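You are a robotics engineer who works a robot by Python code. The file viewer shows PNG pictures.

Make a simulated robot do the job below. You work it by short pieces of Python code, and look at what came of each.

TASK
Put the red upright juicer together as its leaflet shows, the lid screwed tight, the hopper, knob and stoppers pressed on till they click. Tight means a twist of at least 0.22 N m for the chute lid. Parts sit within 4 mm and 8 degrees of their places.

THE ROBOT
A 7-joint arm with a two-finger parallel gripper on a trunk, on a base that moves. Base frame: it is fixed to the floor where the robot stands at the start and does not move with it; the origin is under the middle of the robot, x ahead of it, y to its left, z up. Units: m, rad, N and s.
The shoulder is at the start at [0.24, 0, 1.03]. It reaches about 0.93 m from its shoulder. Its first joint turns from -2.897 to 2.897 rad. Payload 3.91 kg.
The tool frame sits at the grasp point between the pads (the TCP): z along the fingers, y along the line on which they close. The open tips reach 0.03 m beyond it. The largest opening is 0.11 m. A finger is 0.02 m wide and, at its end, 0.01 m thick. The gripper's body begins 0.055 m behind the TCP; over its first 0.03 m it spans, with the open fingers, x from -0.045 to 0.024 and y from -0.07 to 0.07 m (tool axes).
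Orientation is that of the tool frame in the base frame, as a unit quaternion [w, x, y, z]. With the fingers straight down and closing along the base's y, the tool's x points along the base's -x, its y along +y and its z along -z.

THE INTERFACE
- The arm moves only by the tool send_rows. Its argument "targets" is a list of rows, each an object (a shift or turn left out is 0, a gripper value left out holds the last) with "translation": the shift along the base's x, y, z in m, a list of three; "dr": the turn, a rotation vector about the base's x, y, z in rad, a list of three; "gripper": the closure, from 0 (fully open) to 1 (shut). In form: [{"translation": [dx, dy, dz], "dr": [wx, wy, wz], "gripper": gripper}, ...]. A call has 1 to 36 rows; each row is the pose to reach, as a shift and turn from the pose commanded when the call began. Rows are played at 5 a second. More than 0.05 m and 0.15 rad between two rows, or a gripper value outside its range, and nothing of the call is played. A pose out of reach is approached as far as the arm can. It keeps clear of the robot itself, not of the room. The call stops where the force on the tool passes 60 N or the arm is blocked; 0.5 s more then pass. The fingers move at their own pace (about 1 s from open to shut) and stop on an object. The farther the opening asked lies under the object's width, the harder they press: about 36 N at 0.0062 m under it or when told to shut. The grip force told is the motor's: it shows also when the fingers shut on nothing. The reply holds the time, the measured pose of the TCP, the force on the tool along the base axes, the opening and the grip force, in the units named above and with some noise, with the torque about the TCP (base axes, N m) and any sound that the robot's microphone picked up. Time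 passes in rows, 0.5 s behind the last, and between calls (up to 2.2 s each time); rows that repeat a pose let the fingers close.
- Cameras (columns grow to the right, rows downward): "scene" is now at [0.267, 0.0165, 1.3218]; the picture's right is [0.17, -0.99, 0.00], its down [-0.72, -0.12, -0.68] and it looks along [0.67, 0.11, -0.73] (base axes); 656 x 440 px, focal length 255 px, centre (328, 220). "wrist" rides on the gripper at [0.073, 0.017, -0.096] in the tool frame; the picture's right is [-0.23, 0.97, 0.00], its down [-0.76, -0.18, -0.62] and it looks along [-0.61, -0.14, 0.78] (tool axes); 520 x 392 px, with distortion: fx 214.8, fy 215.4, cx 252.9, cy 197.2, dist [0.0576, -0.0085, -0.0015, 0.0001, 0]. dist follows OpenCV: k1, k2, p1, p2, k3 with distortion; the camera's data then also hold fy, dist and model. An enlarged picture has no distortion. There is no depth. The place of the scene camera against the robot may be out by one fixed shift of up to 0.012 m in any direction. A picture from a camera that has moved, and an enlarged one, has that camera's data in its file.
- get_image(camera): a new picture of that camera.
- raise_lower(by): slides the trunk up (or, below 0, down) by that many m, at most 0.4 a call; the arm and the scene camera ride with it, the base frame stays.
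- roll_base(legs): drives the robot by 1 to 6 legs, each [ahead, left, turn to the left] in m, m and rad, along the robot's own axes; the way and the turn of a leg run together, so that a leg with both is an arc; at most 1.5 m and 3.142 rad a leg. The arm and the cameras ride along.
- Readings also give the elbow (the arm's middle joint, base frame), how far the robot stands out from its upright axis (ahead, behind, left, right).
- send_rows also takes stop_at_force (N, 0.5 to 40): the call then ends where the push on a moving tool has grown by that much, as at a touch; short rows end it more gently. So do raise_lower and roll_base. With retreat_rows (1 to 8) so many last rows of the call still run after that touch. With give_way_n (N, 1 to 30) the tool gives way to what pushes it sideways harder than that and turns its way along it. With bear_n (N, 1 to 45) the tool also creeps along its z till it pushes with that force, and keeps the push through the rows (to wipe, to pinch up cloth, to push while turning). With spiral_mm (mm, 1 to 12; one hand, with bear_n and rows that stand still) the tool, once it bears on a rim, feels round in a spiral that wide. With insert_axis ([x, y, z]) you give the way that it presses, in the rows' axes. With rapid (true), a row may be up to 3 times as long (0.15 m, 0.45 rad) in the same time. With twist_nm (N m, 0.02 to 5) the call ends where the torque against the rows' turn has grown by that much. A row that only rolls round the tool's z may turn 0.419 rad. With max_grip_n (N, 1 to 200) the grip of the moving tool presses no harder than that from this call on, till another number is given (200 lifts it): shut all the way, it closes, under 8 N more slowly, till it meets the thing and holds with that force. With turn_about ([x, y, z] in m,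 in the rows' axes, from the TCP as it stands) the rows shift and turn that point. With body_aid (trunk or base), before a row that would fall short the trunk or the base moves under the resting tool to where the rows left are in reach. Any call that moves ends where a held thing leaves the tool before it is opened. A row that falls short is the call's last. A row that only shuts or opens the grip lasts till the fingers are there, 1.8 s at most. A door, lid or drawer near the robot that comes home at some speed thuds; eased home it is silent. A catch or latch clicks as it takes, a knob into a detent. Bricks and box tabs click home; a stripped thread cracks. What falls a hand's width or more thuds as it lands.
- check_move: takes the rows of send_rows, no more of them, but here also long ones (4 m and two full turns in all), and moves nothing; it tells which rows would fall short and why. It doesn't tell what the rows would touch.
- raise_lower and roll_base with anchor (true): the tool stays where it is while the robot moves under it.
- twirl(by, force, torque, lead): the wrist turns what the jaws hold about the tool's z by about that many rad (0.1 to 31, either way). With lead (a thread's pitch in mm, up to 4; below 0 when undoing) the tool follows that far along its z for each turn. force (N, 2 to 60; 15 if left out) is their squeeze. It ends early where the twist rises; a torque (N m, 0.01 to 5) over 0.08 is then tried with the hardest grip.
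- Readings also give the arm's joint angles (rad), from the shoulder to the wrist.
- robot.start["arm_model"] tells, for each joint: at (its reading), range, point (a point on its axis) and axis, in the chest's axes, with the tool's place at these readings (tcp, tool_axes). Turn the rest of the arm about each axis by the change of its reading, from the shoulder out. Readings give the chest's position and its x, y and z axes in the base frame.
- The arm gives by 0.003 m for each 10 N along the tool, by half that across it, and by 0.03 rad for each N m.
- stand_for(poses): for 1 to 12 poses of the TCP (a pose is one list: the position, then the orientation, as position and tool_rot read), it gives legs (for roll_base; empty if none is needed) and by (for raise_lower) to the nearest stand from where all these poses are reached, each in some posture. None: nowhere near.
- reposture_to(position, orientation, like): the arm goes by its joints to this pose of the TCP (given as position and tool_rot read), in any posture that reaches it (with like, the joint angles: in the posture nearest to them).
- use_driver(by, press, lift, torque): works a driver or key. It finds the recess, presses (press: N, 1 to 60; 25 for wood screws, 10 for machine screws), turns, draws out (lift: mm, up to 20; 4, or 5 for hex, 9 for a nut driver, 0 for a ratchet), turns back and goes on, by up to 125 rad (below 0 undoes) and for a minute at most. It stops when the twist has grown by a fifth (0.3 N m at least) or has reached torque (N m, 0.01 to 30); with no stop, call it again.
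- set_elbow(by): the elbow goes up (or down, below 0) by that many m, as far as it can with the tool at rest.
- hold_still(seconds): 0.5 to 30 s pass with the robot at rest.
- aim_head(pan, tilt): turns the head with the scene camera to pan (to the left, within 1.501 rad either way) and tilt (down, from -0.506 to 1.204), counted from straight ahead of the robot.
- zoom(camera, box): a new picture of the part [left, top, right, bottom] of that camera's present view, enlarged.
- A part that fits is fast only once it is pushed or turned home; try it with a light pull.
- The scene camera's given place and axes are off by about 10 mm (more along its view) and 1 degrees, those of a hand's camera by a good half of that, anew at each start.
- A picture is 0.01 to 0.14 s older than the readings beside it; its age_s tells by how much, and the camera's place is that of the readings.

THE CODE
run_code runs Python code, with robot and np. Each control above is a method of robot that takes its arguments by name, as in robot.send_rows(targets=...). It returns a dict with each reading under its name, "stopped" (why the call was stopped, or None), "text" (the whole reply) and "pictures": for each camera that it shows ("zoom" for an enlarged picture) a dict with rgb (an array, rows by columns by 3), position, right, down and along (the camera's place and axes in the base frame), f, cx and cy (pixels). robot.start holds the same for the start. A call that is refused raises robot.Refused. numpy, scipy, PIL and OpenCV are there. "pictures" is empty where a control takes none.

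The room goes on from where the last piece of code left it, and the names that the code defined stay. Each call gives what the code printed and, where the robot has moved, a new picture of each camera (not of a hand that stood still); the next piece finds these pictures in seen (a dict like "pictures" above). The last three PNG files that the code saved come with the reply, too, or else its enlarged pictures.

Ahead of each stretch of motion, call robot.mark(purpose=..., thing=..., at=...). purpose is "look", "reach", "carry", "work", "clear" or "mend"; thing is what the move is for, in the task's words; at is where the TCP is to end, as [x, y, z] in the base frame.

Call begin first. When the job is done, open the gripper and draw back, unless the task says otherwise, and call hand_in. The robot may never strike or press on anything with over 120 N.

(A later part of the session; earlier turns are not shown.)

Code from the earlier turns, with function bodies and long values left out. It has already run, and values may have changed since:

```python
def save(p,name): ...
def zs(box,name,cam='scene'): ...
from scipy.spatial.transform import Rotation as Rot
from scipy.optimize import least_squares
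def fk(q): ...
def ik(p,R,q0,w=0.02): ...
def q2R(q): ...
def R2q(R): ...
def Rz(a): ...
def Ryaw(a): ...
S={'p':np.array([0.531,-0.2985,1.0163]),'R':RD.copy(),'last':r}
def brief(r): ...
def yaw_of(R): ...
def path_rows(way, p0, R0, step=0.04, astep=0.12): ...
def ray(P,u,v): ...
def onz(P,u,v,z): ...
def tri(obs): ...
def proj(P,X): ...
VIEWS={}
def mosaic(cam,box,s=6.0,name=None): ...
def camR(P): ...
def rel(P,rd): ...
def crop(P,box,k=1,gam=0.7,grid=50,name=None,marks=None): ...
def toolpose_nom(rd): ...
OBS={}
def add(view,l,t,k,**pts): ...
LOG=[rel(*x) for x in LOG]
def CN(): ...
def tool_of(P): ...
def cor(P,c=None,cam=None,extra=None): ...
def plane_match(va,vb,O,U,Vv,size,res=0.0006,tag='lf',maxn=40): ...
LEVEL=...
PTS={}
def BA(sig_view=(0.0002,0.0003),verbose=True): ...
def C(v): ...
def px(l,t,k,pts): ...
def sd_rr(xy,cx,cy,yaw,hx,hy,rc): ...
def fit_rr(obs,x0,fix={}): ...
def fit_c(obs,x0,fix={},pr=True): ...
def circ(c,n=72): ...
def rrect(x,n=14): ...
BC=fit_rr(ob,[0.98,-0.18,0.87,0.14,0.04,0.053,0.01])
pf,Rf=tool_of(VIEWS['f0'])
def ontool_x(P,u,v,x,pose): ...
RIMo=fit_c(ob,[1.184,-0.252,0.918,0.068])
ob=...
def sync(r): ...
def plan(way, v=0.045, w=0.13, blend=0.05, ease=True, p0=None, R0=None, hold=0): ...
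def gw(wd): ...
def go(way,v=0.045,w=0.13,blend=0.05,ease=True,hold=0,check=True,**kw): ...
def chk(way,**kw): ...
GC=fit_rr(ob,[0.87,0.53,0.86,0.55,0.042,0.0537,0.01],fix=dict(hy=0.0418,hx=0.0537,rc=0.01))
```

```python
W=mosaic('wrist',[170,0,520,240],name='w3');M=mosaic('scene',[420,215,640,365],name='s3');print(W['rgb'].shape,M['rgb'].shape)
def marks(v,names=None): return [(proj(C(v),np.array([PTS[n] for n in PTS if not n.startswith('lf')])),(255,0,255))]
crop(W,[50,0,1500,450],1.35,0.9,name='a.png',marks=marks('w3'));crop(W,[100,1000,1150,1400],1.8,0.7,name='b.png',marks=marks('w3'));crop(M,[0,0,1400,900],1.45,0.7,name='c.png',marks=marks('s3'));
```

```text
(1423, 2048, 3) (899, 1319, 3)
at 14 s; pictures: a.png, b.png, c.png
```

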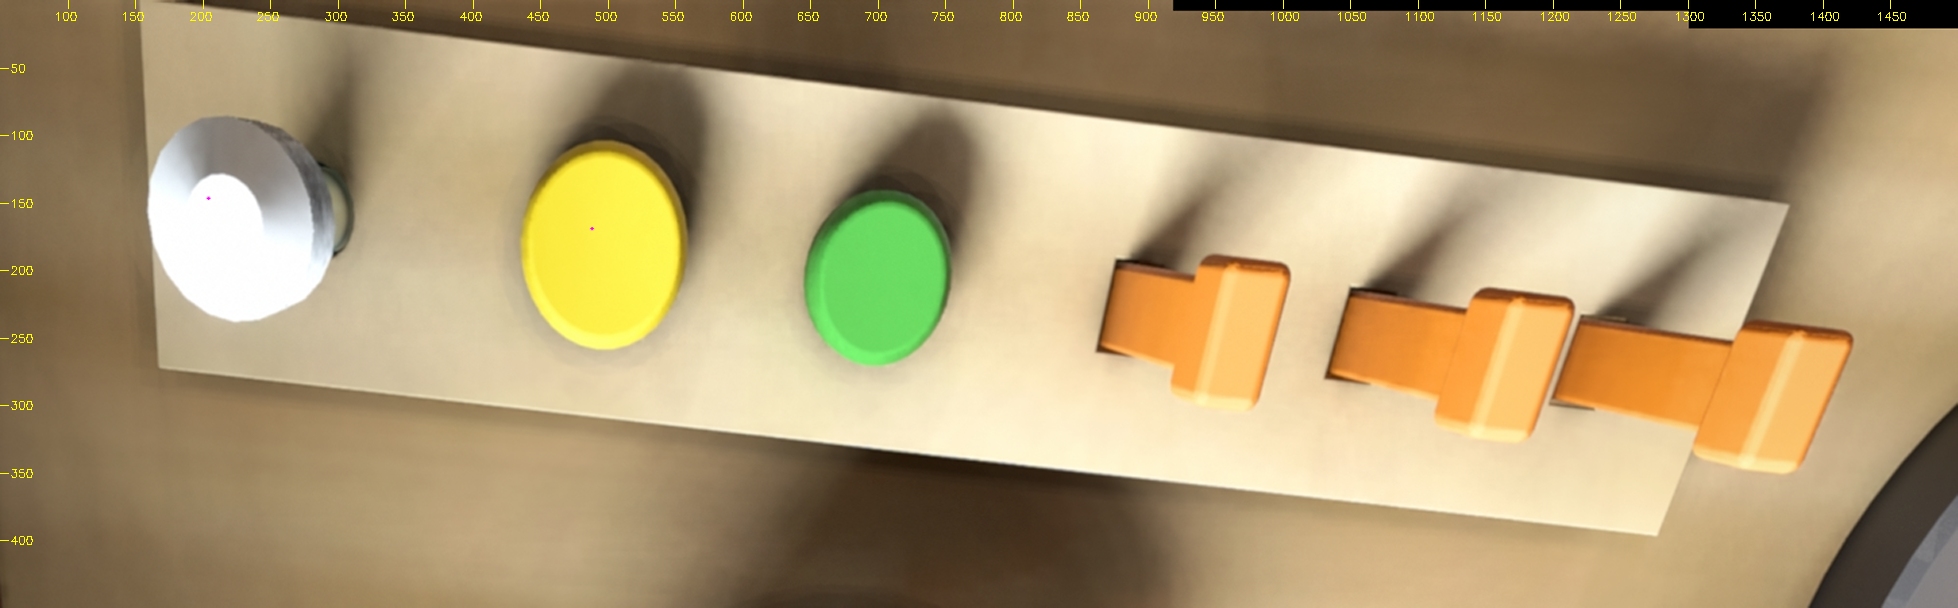

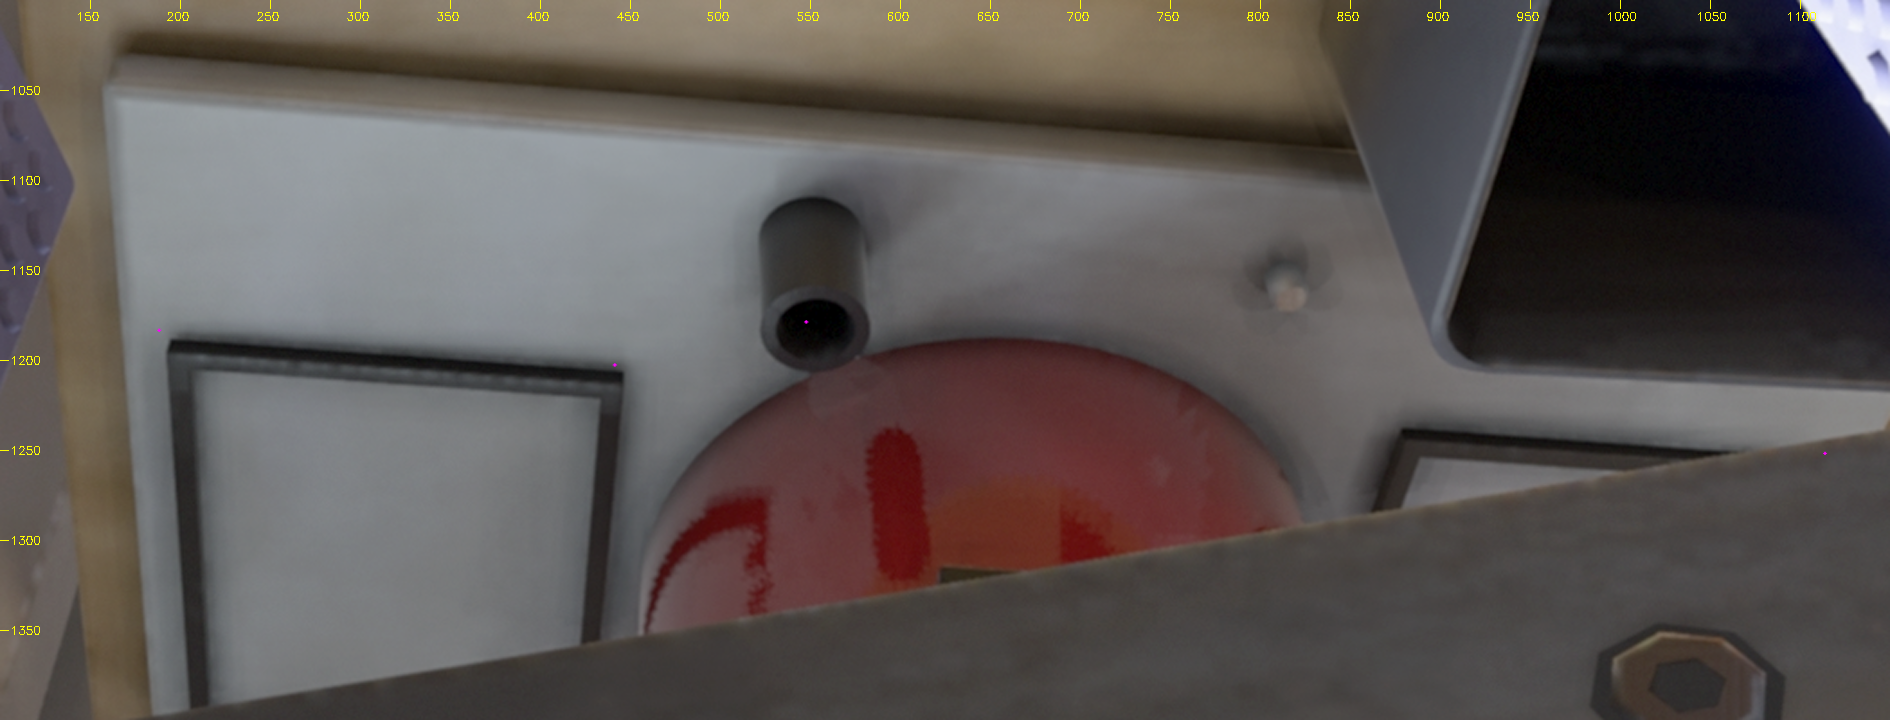

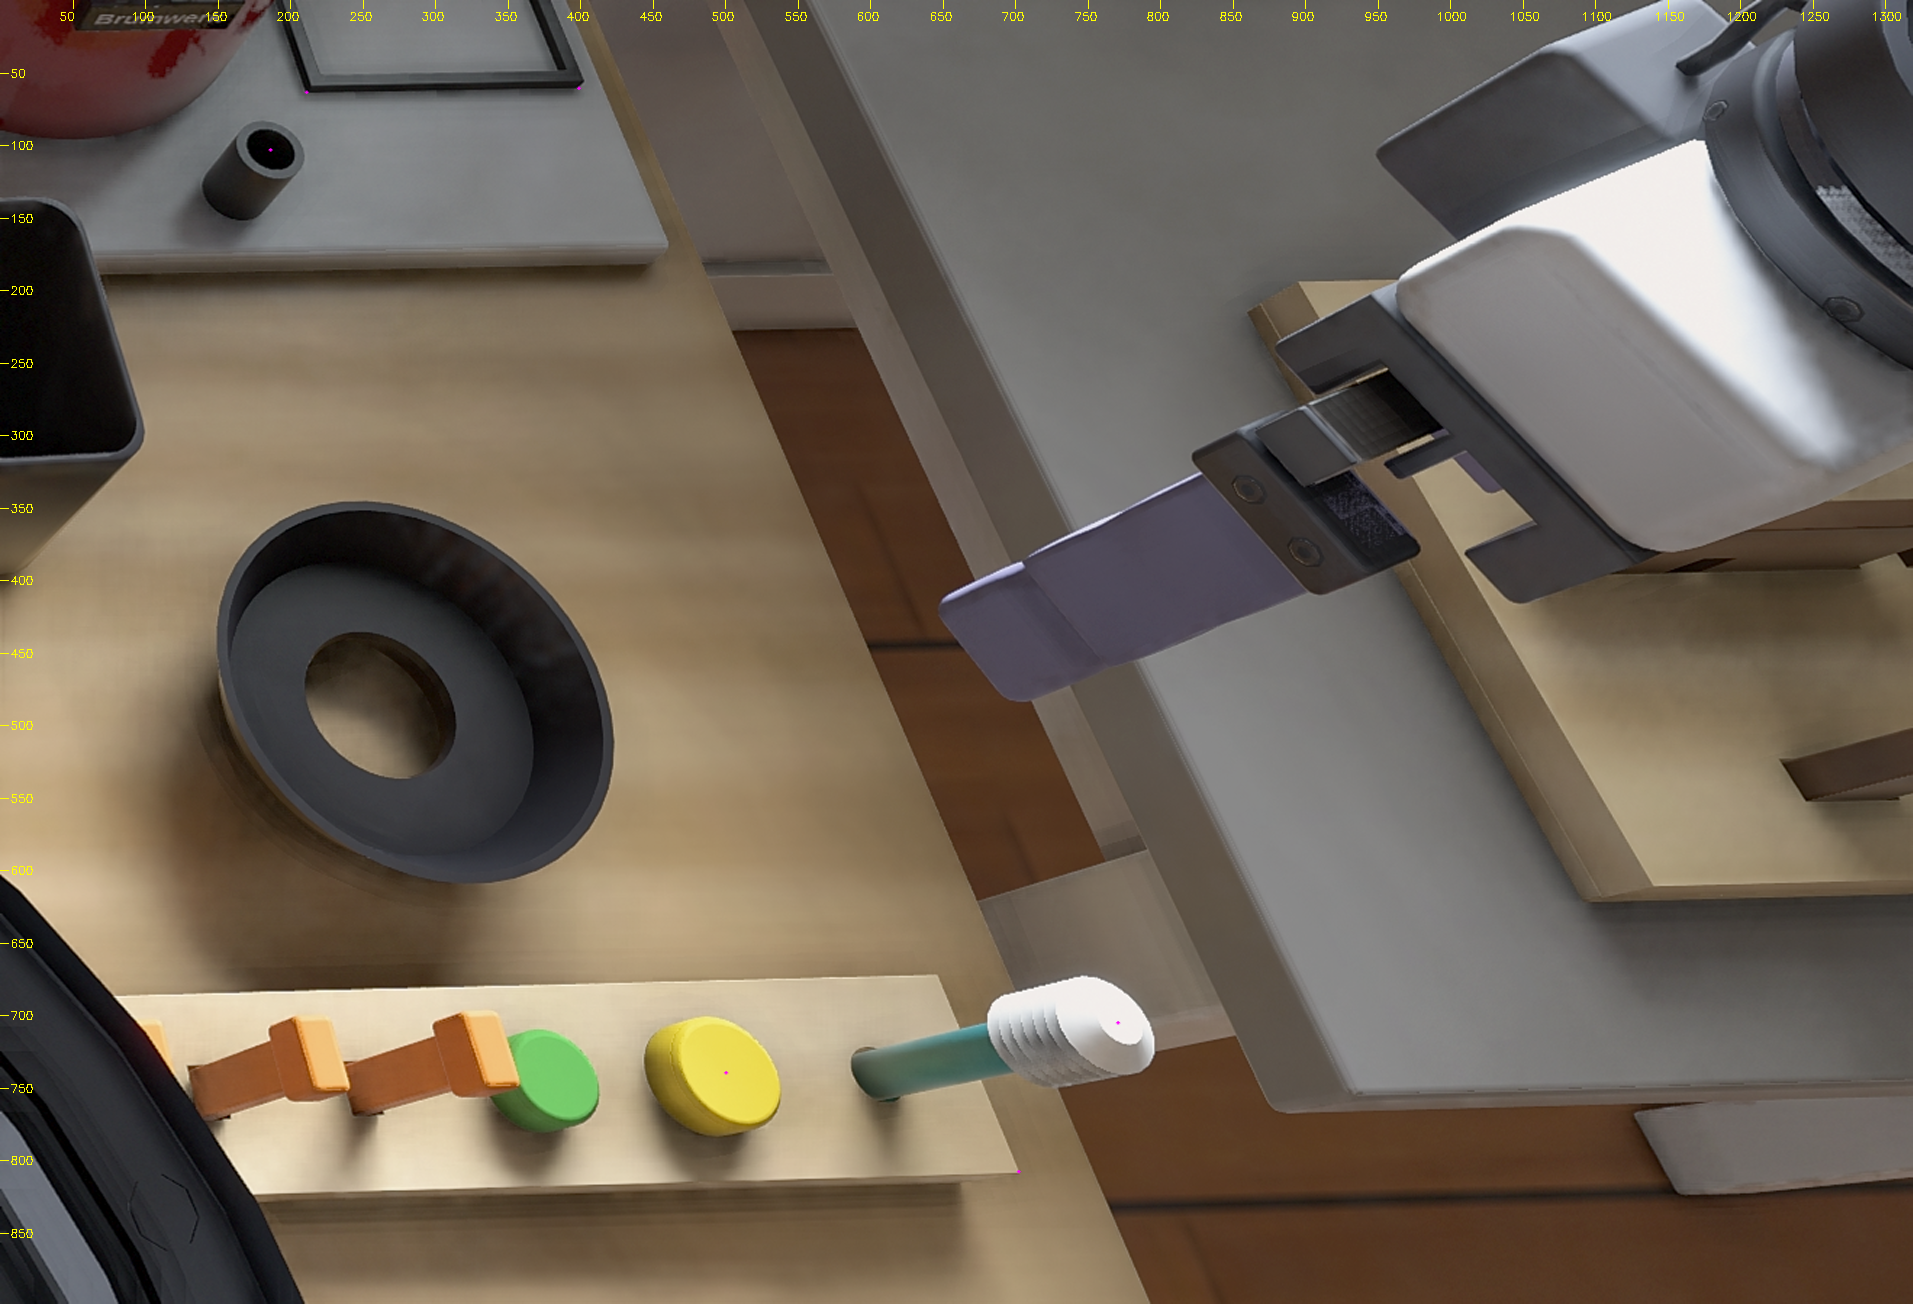

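```python
add('w3',50,0,1.35,rackBR=(159,368),rackFL=(1790,204),rackBL=(1657,536),brush=(225,219),yellow=(603,244),green=(883,279))
add('w3',100,1000,1.8,RS_FRb=(170,339),RS_FLb=(623,371),LS_FRb=(1402,429),holder=(815,329),peg=(1289,297))
add('s3',0,0,1.45,RS_FRb=(579,88),RS_FLb=(306,93),holder=(270,149),rackBR=(937,975),rackFR=(1019,1172),brush=(1119,1023),yellow=(729,1073))
add('s2',1650,70,2,peg=(716,958))
BA()
```

```text
scene [-0.0008 -0.0044 -0.015  -0.0083  0.0017 -0.0041 -0.0003  0.0037 -0.0098] 
  sd [0.0059 0.0043 0.0046 0.0015 0.0014 0.0013 0.0029 0.0059 0.0046] 
wrist [-0.0059  0.0054 -0.005   0.0106 -0.0014  0.0023] 
  sd [0.0002 0.0007 0.0008 0.0014 0.0012 0.0008] 
fing [0.0095 0.0009 0.03  ] [0.0001 0.0028 0.001 ] cost 15.958684956273455
s1 rms 0.34 max 1.19 ('yellow', array([ 0.02,  0.05, -0.03, -0.11,  0.1 , -0.  ]))
s2 rms 0.15 max 0.59 ('RS_FRb', array([ 0.01, -0.01, -0.  , -0.  , -0.06,  0.  ]))
s3 rms 0.33 max 0.53 ('yellow', array([-0.02, -0.04,  0.03,  0.11, -0.04, -0.  ]))
w2 rms 0.40 max 0.83 ('yellow', array([ 0.09,  0.01,  0.01, -0.01,  0.11, -0.02]))
w3 rms 0.28 max 0.65 ('rackBR', array([-0.05, -0.06, -0.06,  0.05, -0.08,  0.06]))
fing rms 0.43 max 0.93 [-0.2  0.3  0.5 -0.4  0.5  0.2 -0.9 -0.   0.4 -0.6 -0.   0. ]
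LS_BLt [ 1.2226 -0.058   0.7757] [1.5 1.2 1.5]
LS_BRt [ 1.2348 -0.1549  0.7757] [1.5 1.  1.5]
LS_FLb [ 1.1017 -0.0732  0.7723] [1.2 1.1 1.4]
RS_BRt [ 1.2676 -0.4231  0.7757] [1.5 0.7 1.5]
RS_FLb [ 1.1351 -0.3413  0.7722] [1.1 0.6 1.4]
RS_FRb [ 1.1468 -0.4381  0.7723] [1.2 0.6 1.4]
holder [ 1.0917 -0.3101  0.8017] [1.  0.6 1.3]
shaft [ 1.1869 -0.249   0.9684] [2.  1.1 1.8]
notchL [ 1.1174 -0.2471  0.9157] [1.4 0.9 1.6]
notchR [ 1.1204 -0.266   0.9157] [1.4 0.9 1.6]
tabBR [ 1.3889 -0.4351  0.7581] [2.3 1.  1.5]
rackBL [ 0.8168 -0.1875  0.7823] [0.5 0.6 1.3]
rackFL [ 0.7674 -0.1937  0.7823] [0.4 0.6 1.3]
rackFR [ 0.8022 -0.4709  0.7824] [0.5 0.3 1.3]
tabFR [ 0.7732 -0.5135  0.7581] [0.6 0.4 1.5]
brush [ 0.8232 -0.4402  0.8725] [0.4 0.3 1.2]
yellow [ 0.8168 -0.3911  0.7959] [0.5 0.3 1.3]
green [ 0.8111 -0.3439  0.7966] [0.5 0.4 1.4]
LS_FRb [ 1.1139 -0.1699  0.7723] [1.1 0.9 1.4]
rackBR [ 0.8516 -0.4648  0.7823] [0.6 0.3 1.3]
peg [ 1.0795 -0.2108  0.7791] [1.1 0.8 1.5]
at 14 s; pictures: none, as the robot has not moved
```

```python
obBC=[('s1',px(1300,30,3,[(560,935),(820,920),(965,985),(1025,1110),(950,1190),(640,1207),(500,1135),(455,1015),(930,924),(1044,1170)])),
    ('s2',px(1650,70,2,[(480,989),(790,973),(910,1060),(965,1235),(880,1338),(560,1353),(447,1270),(410,1085),(872,985),(475,1342)]))]
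BC=fit_rr(obBC,BC)
r=go([([BC[0],BC[1],0.925],BC[3]+np.pi/2,None)])
W=mosaic('wrist',[60,0,470,250],s=4,name='w4');print(W['rgb'].shape)
crop(W,[0,0,2000,1400],1,0.6,name='a.png',marks=marks('w4')+[(proj(C('w4'),rrect(BC)),(0,255,0))]);
```

```text
{'cx': np.float64(0.9853), 'cy': np.float64(-0.1736), 'z': np.float64(0.8576), 'yaw': np.float64(0.1525), 'hx': np.float64(0.0421), 'hy': np.float64(0.0539), 'rc': np.float64(0.0101)} res [ 0.4  0.1 -0.9 -0.5  0.8 -0.1 -0.6  0.2  0.2  0.4 -0.4  0.1  0.2  0.9 -0.2 -0.3  0.1  0.1 -0.7 -0.1]
t 17.4 TCP [ 0.9841 -0.1749  0.9227] yaw 1.725 z [-0.0012 -0.0057] F [0.1, 0.2, 0.0] T [-0.02, 0.01, -0.01] w 0.1098 ff 0.0 stop: None
  q [-0.613, 1.791, 1.791, 2.328, 1.555, 1.257, -0.276] elb [0.9923, 0.1721, 1.2379] chest [0.5831, -0.0006, 1.1656]
  >> joints allow a turn about the tool's z of: [3.142, -2.793]
(989, 1627, 3)
at 17 s; pictures: scene, wrist, a.png
```

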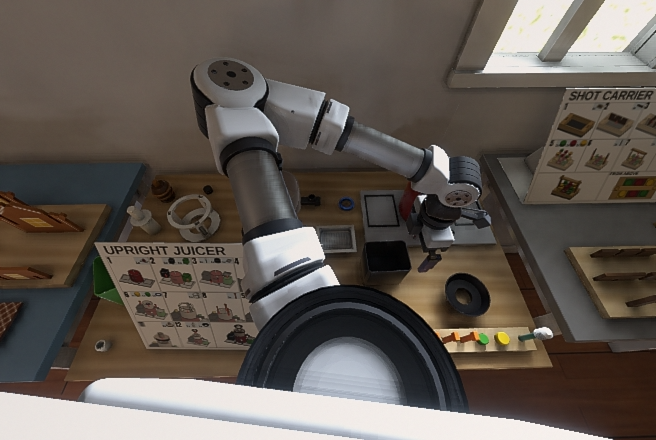

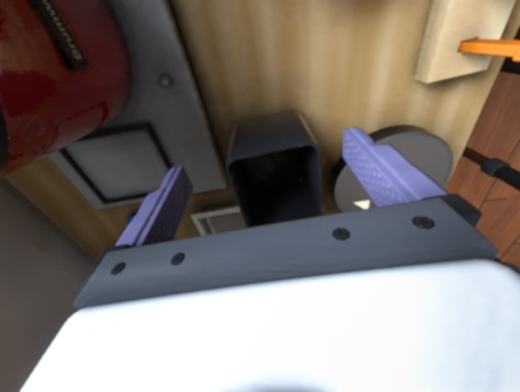

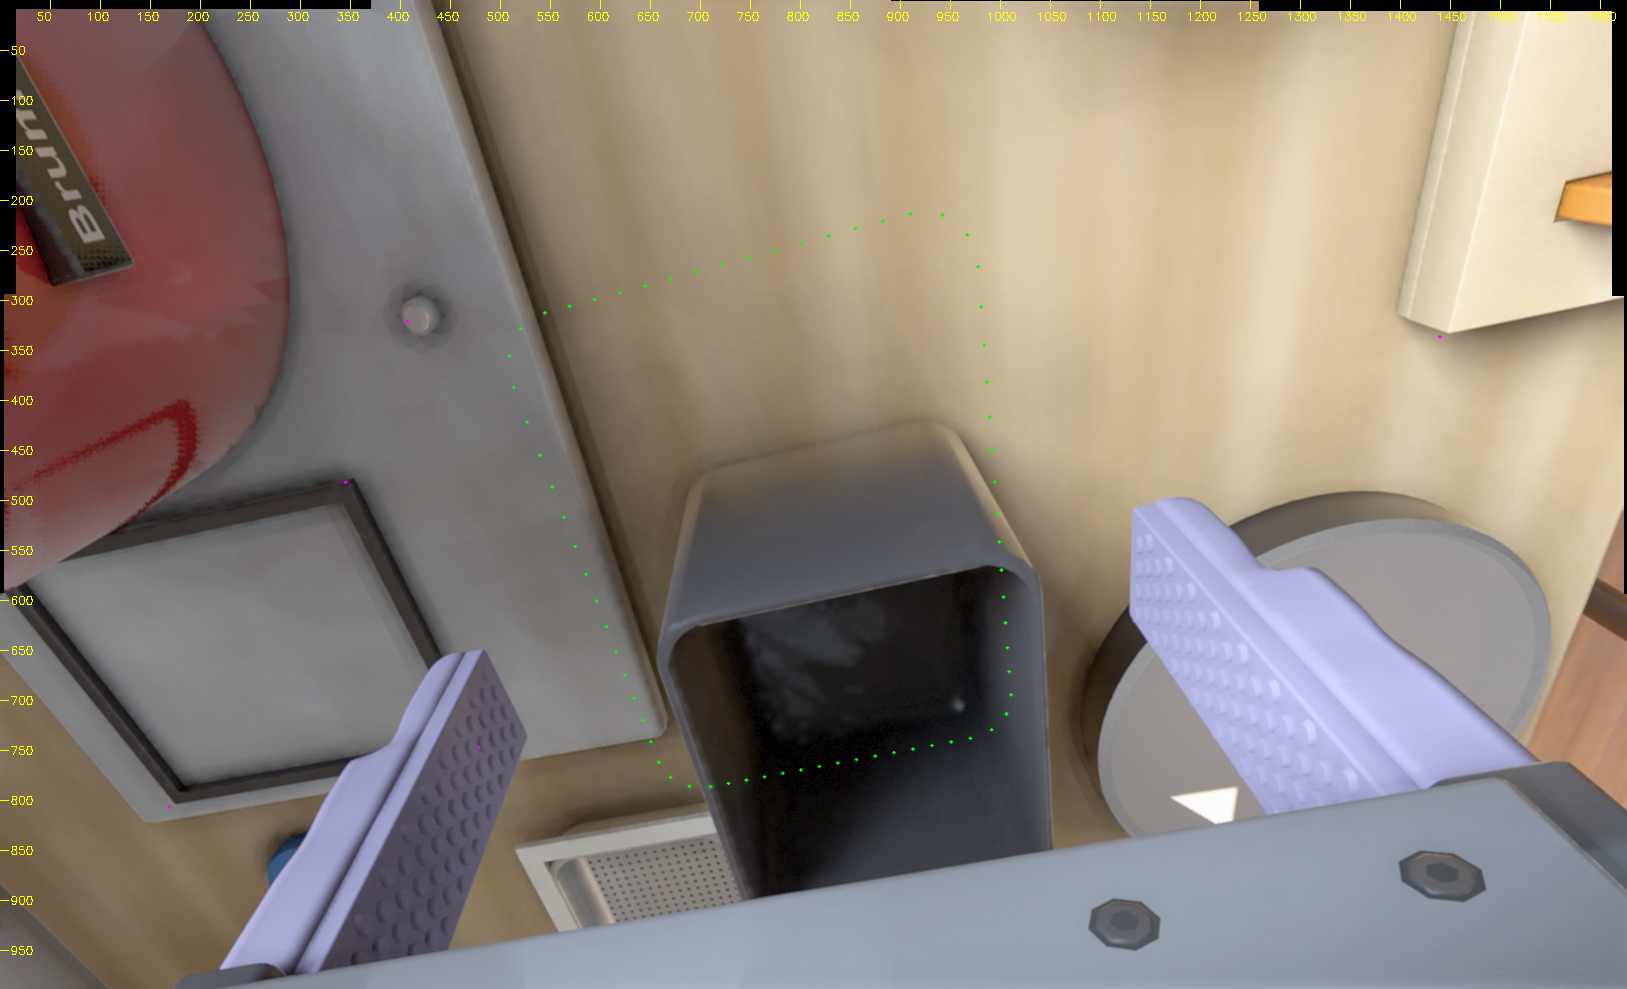

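```python
M=mosaic('scene',[310,175,500,300],name='s4');print(M['rgb'].shape)
crop(M,[0,0,1200,800],1.6,0.6,name='a.png',marks=marks('s4')+[(proj(C('s4'),rrect(BC)),(0,255,0))]);
crop(VIEWS['w4'],[0,250,700,850],2.5,0.6,name='b.png');crop(VIEWS['w4'],[600,380,1100,920],3,0.6,name='c.png');
```

```text
(750, 1140, 3)
at 17 s; pictures: a.png, b.png, c.png
```

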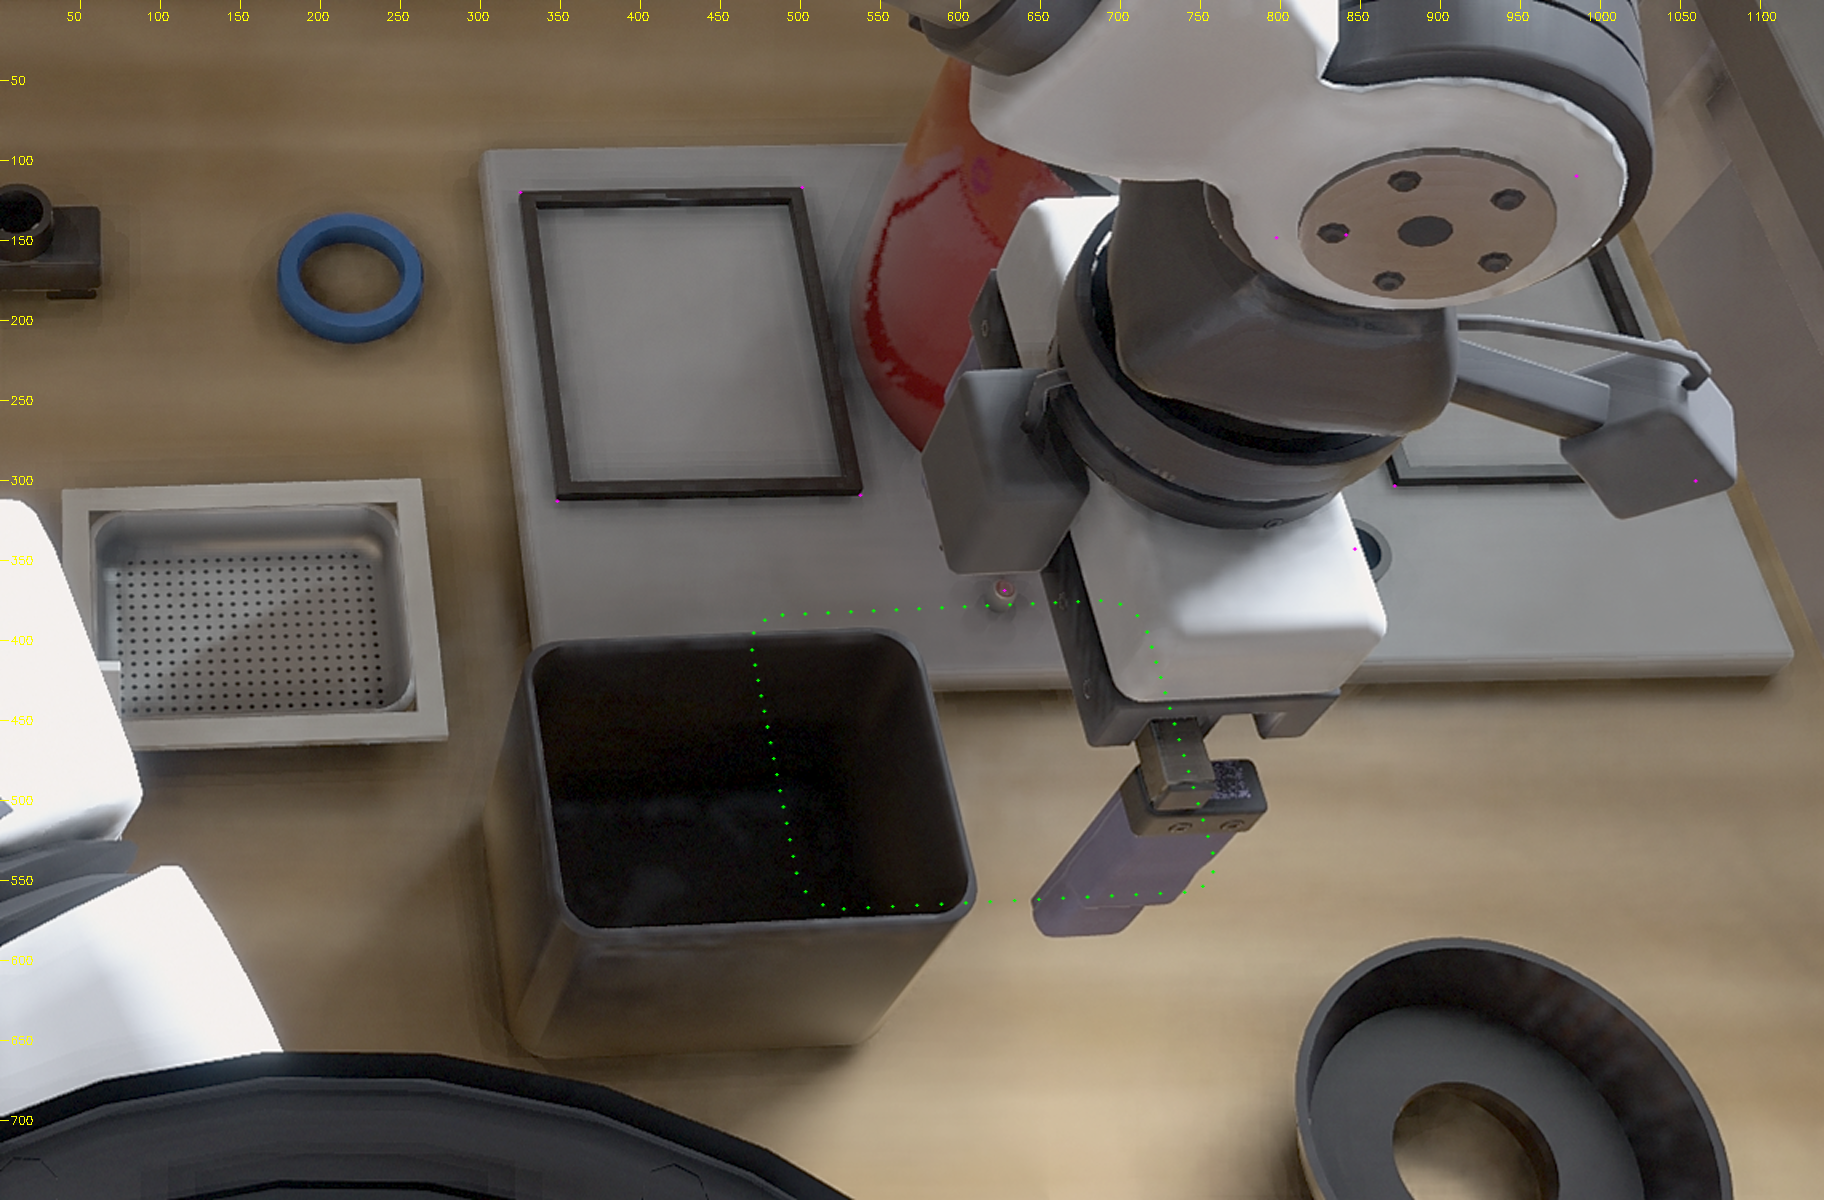

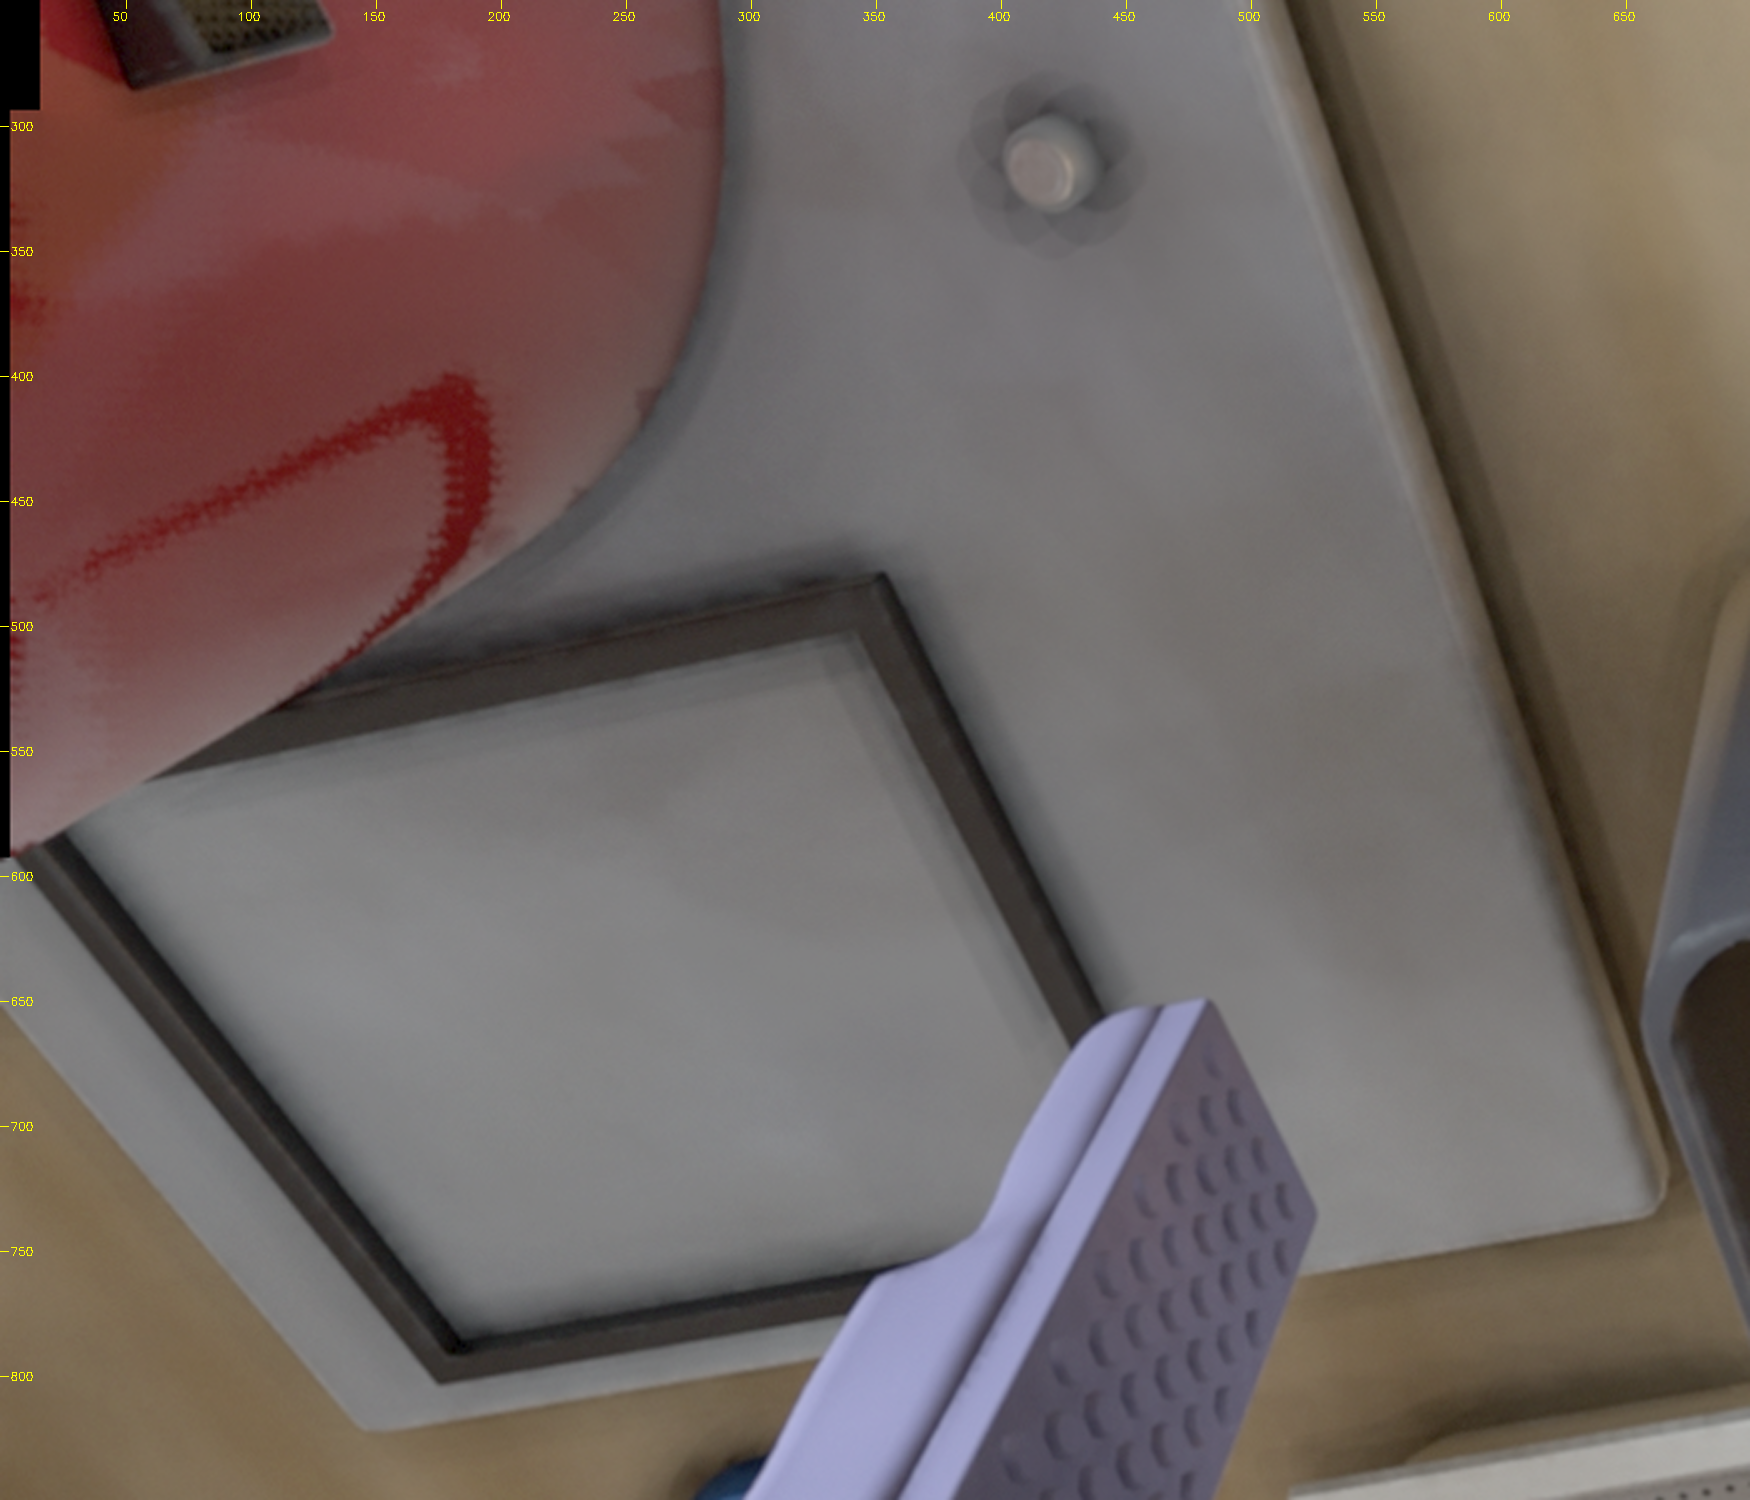

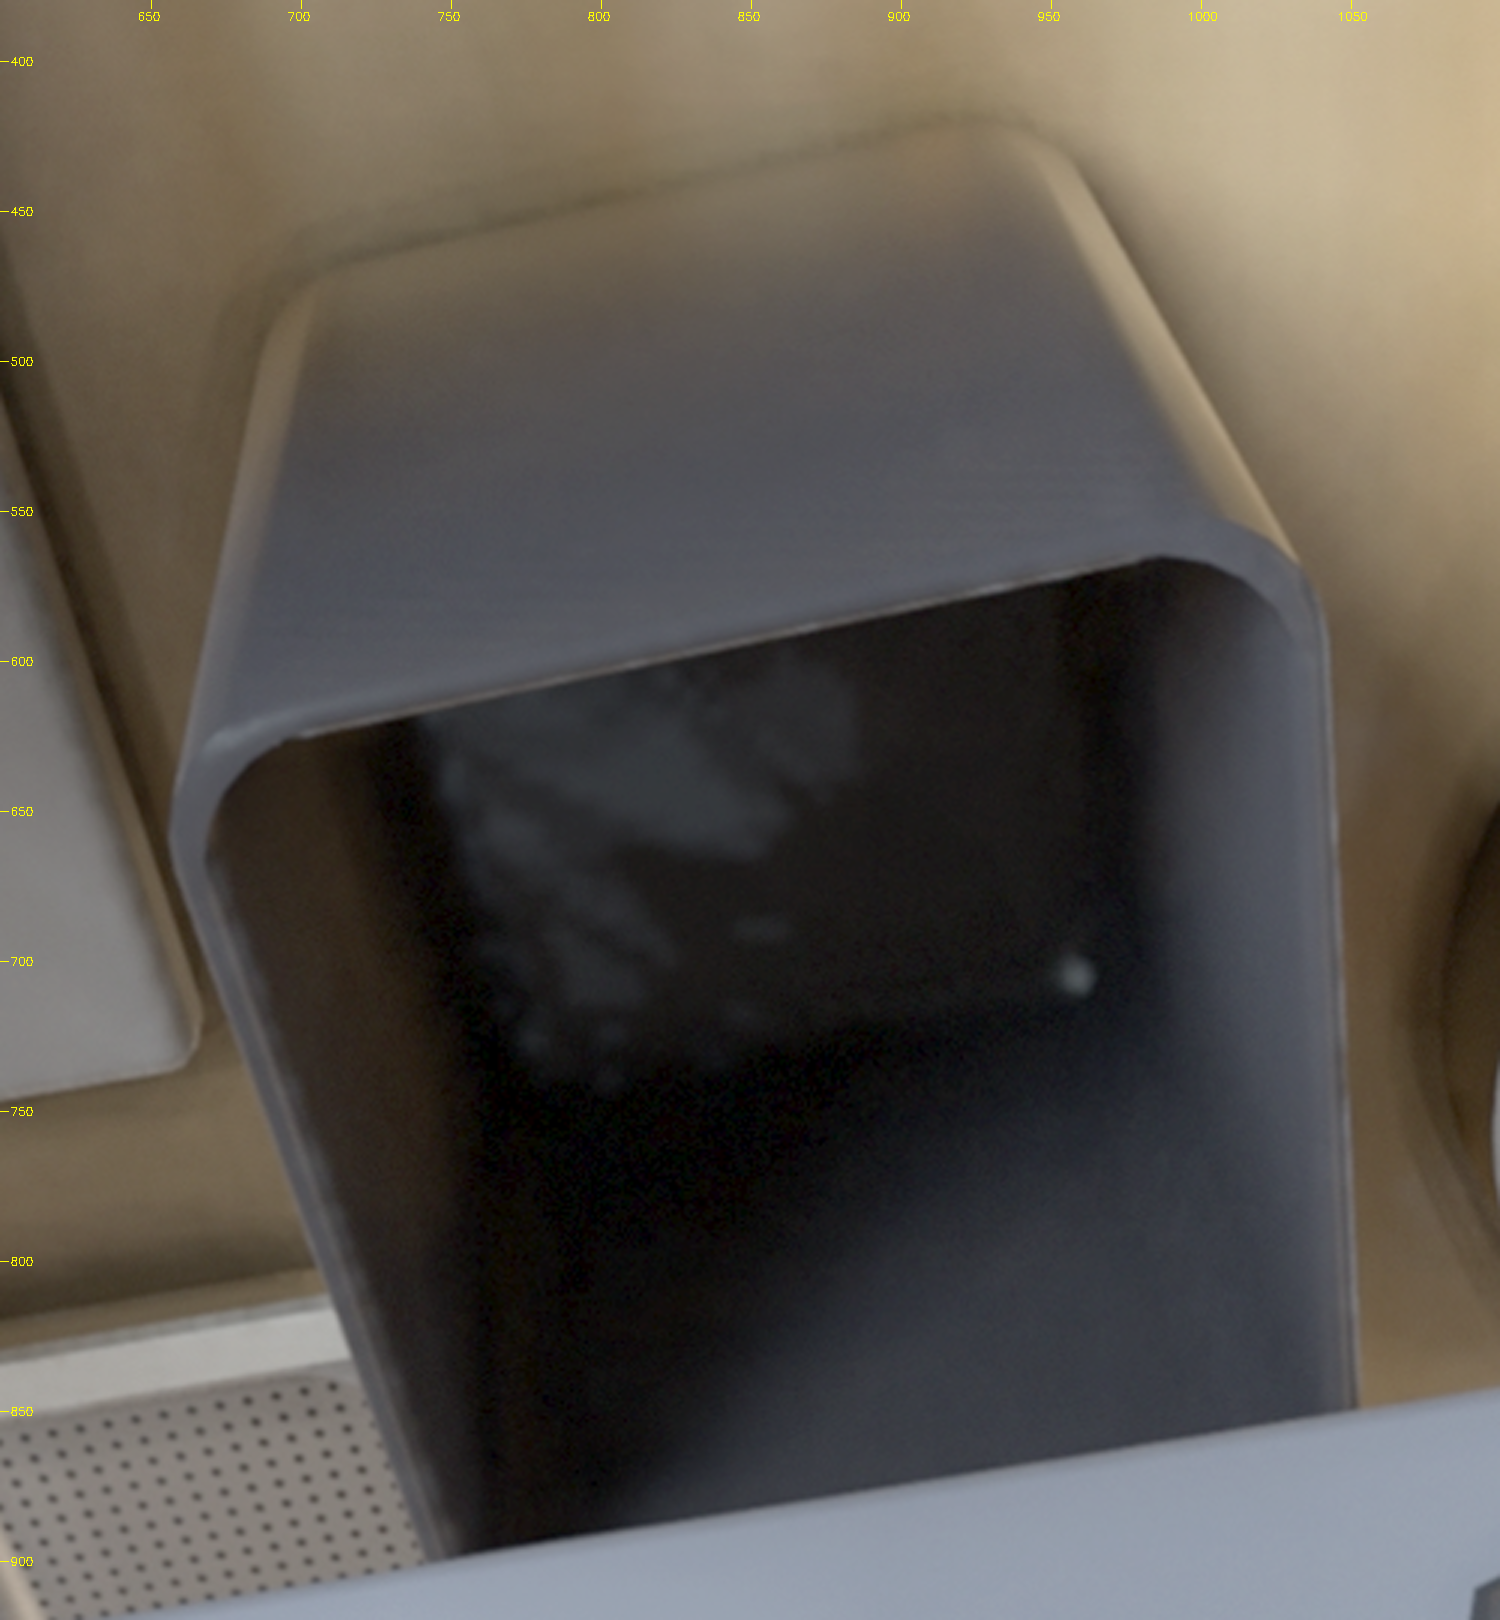

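```python
add('w4',0,250,2.5,peg=(1038,171),LS_FRb=(884,573),LS_BLt=(440,1385))
add('w4',0,0,1,rackBL=(1449,332),sieveBR=(515,846))
add('s4',0,0,1.6,LS_BLt=(519,193),LS_BRt=(802,188),LS_FLb=(557,501),LS_FRb=(861,495),peg=(1004,589),sieveBL=(62,490),sieveBR=(420,478),sieveFR=(447,738))
add('s2',920,120,2,sieveBL=(998,734),sieveBR=(1446,719),sieveFR=(1480,1041))
LEVEL.append(['sieveBL','sieveBR','sieveFR'])
del OBS['sieveBL'],OBS['sieveFR']
BA()
obBC=[('s4',px(0,0,1.6,[(600,638),(860,628),(935,690),(965,825),(900,924),(640,935),(553,860),(530,700),(540,650),(962,912)])),
('w4',px(600,380,3,[(1327,700),(1357,1400),(215,1010),(425,1550),(172,830),(1290,560)]))]
BC=fit_rr(obBC,[0.98,-0.115,0.857,0.15,0.042,0.054,0.01])
crop(VIEWS['w4'],[0,0,2000,1400],1,0.6,name='a.png',marks=marks('w4')+[(proj(C('w4'),rrect(BC)),(0,255,0))]);
```

```text
scene [-0.0015 -0.001  -0.0089 -0.0092  0.0031 -0.0052 -0.0009  0.0025 -0.0046] 
  sd [0.0058 0.0038 0.003  0.0013 0.0013 0.0011 0.0027 0.0057 0.0033] 
wrist [-0.0063  0.0058 -0.005   0.0131 -0.0022  0.0025] 
  sd [0.0002 0.0006 0.0008 0.0011 0.0009 0.0008] 
fing [0.0095 0.0002 0.0301] [0.0001 0.0028 0.001 ] cost 27.58117286832971
s1 rms 0.38 max 1.51 ('tabFR', array([-0.  ,  0.03, -0.02, -0.08,  0.05, -0.01]))
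s2 rms 0.20 max 0.88 ('sieveBR', array([ 0.02,  0.01, -0.02, -0.05, -0.03, -0.01]))
s3 rms 0.36 max 0.54 ('yellow', array([-0.02, -0.05,  0.04,  0.13, -0.04,  0.02]))
s4 rms 0.46 max 1.17 ('sieveBR', array([ 0.01,  0.01, -0.01, -0.  ,  0.02,  0.  ]))
w2 rms 0.52 max 1.05 ('RS_FLb', array([ 0.11,  0.1 ,  0.12, -0.15,  0.06, -0.02]))
w3 rms 0.33 max 0.74 ('rackBR', array([ 0.15, -0.4 , -0.2 ,  0.27,  0.13,  0.  ]))
w4 rms 0.55 max 1.47 ('sieveBR', array([-0.2 ,  0.02, -0.08, -0.02, -0.16,  0.04]))
fing rms 0.67 max 1.55 [ 0.6  0.6  0.3  0.3  0.9  0.  -1.6  0.3  0.3 -1.   0.5  0.1]
LS_BLt [ 1.2202 -0.0594  0.7756] [0.8 0.6 1.3]
LS_BRt [ 1.2323 -0.1562  0.7757] [0.9 0.6 1.3]
LS_FLb [ 1.0996 -0.0746  0.7726] [0.7 0.6 1.2]
RS_BRt [ 1.2657 -0.4238  0.7756] [0.9 0.5 1.3]
RS_FLb [ 1.1333 -0.342   0.7725] [0.6 0.4 1.2]
RS_FRb [ 1.1451 -0.4387  0.7726] [0.6 0.4 1.2]
holder [ 1.0901 -0.3109  0.8019] [0.5 0.3 1.2]
shaft [ 1.185  -0.2497  0.968 ] [1.8 0.9 1.7]
notchL [ 1.1156 -0.2478  0.9156] [1.2 0.7 1.5]
notchR [ 1.1186 -0.2667  0.9155] [1.2 0.7 1.5]
tabBR [ 1.3857 -0.4353  0.759 ] [1.5 0.9 1.4]
rackBL [ 0.8159 -0.1886  0.783 ] [0.3 0.3 1.1]
rackFL [ 0.7666 -0.1946  0.783 ] [0.3 0.3 1.1]
rackFR [ 0.8013 -0.4712  0.7831] [0.4 0.3 1.1]
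tabFR [ 0.7721 -0.5137  0.759 ] [0.4 0.4 1.3]
brush [ 0.8224 -0.4406  0.8728] [0.2 0.2 1.1]
yellow [ 0.8158 -0.3916  0.7967] [0.3 0.2 1.2]
green [ 0.8102 -0.3445  0.7972] [0.3 0.3 1.3]
LS_FRb [ 1.1119 -0.1711  0.7726] [0.5 0.4 1.2]
rackBR [ 0.8506 -0.4652  0.783 ] [0.3 0.3 1.1]
peg [ 1.0779 -0.2118  0.7793] [0.5 0.4 1.3]
sieveBR [ 1.0995 -0.0305  0.7781] [0.6 0.6 1.3]
{'cx': np.float64(0.9691), 'cy': np.float64(-0.1144), 'z': np.float64(0.8589), 'yaw': np.float64(0.1497), 'hx': np.float64(0.0417), 'hy': np.float64(0.0538), 'rc': np.float64(0.0122)} res [ 0.1 -0.2  0.3 -0.3  0.1 -0.1 -0.1  0.1 -0.  -0.7  0.2 -0.   0.9 -0.6  0.1  0.4]
at 17 s; pictures: a.png
```

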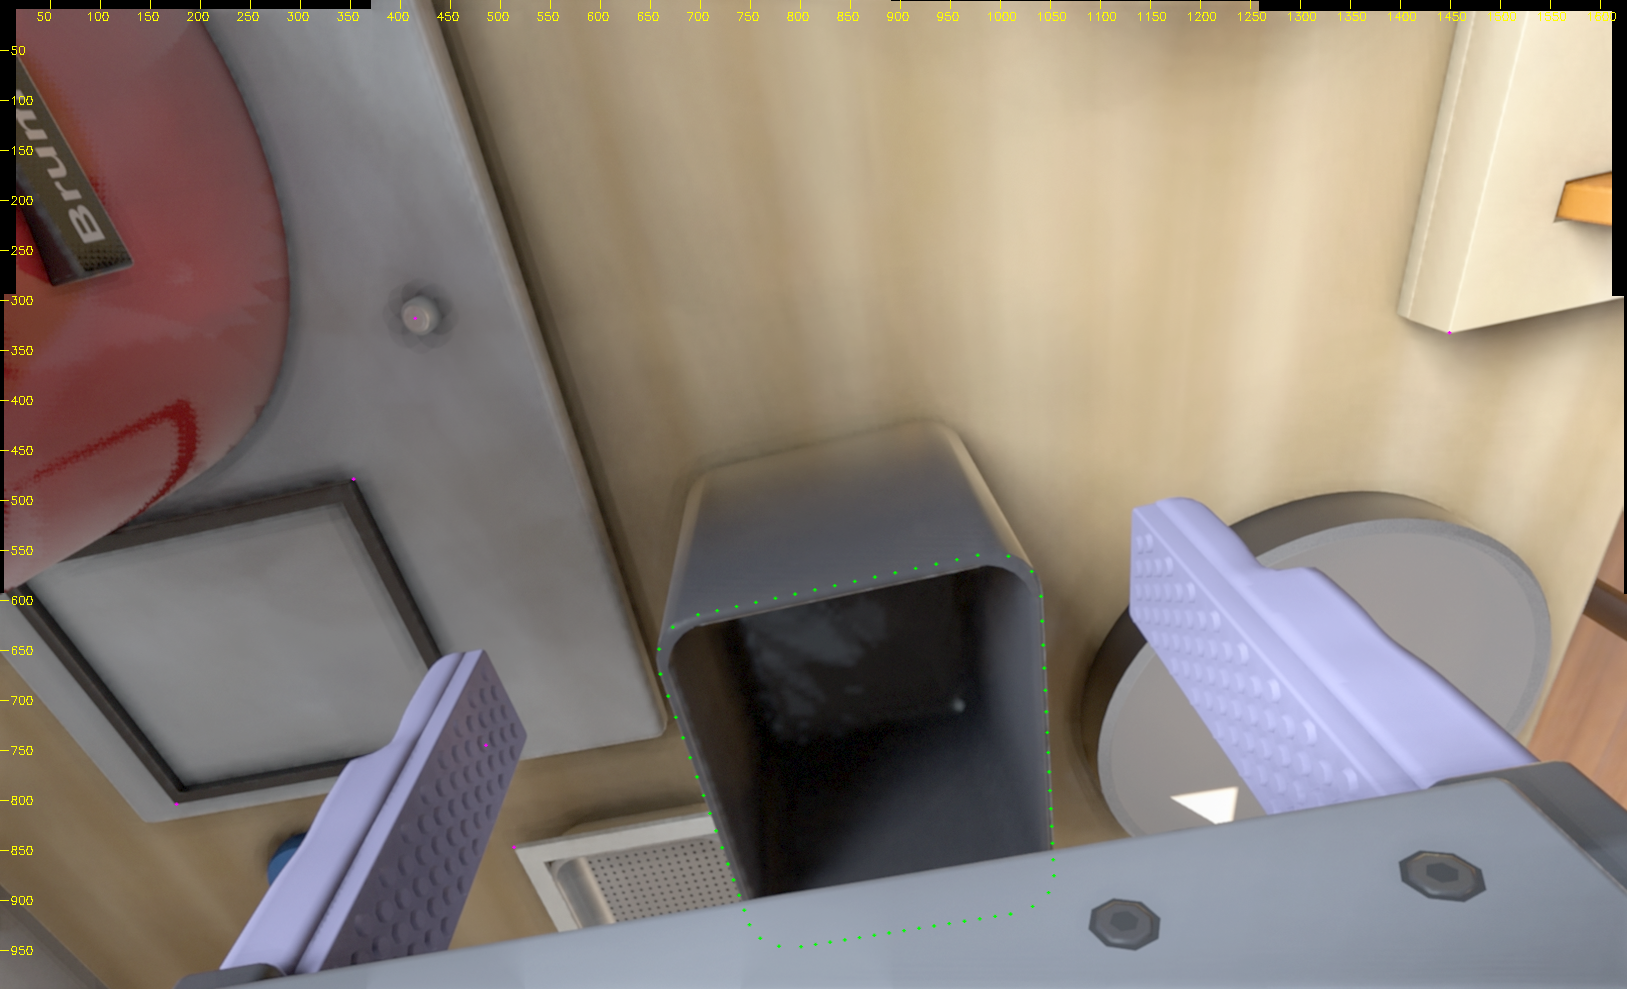

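```python
robot.mark(purpose='reach',thing='black cup',at=[BC[0],BC[1],0.862])
r=go([([BC[0],BC[1],0.91],BC[3]+np.pi/2,None),([BC[0],BC[1],0.862],None,None)],v=0.025,blend=0.02)
def wv(name,box=(110,60,420,250),s=3,mk=[],k=1,gam=0.6,fn='a.png'):
    W=mosaic('wrist',list(box),s=s,name=name);crop(W,[0,0,4000,4000],k,gam,name=fn,marks=[(proj(C(name),m),c) for m,c in mk]);return W
wv('w5',mk=[(rrect(BC),(0,255,0))],k=1.3);
```

```text
t 19.0 TCP [ 0.9703 -0.1131  0.8611] yaw 1.714 z [-0.0039  0.0048] F [0.1, -0.1, -0.1] T [0.01, 0.0, -0.01] w 0.1098 ff 0.0 stop: None
  q [-0.75, 1.737, 1.977, 2.409, 1.763, 1.18, -0.239] elb [0.968, 0.22, 1.212] chest [0.5832, -0.0006, 1.1657]
  >> joints allow a turn about the tool's z of: [3.316, -2.967]
at 19 s; pictures: scene, wrist, a.png
```

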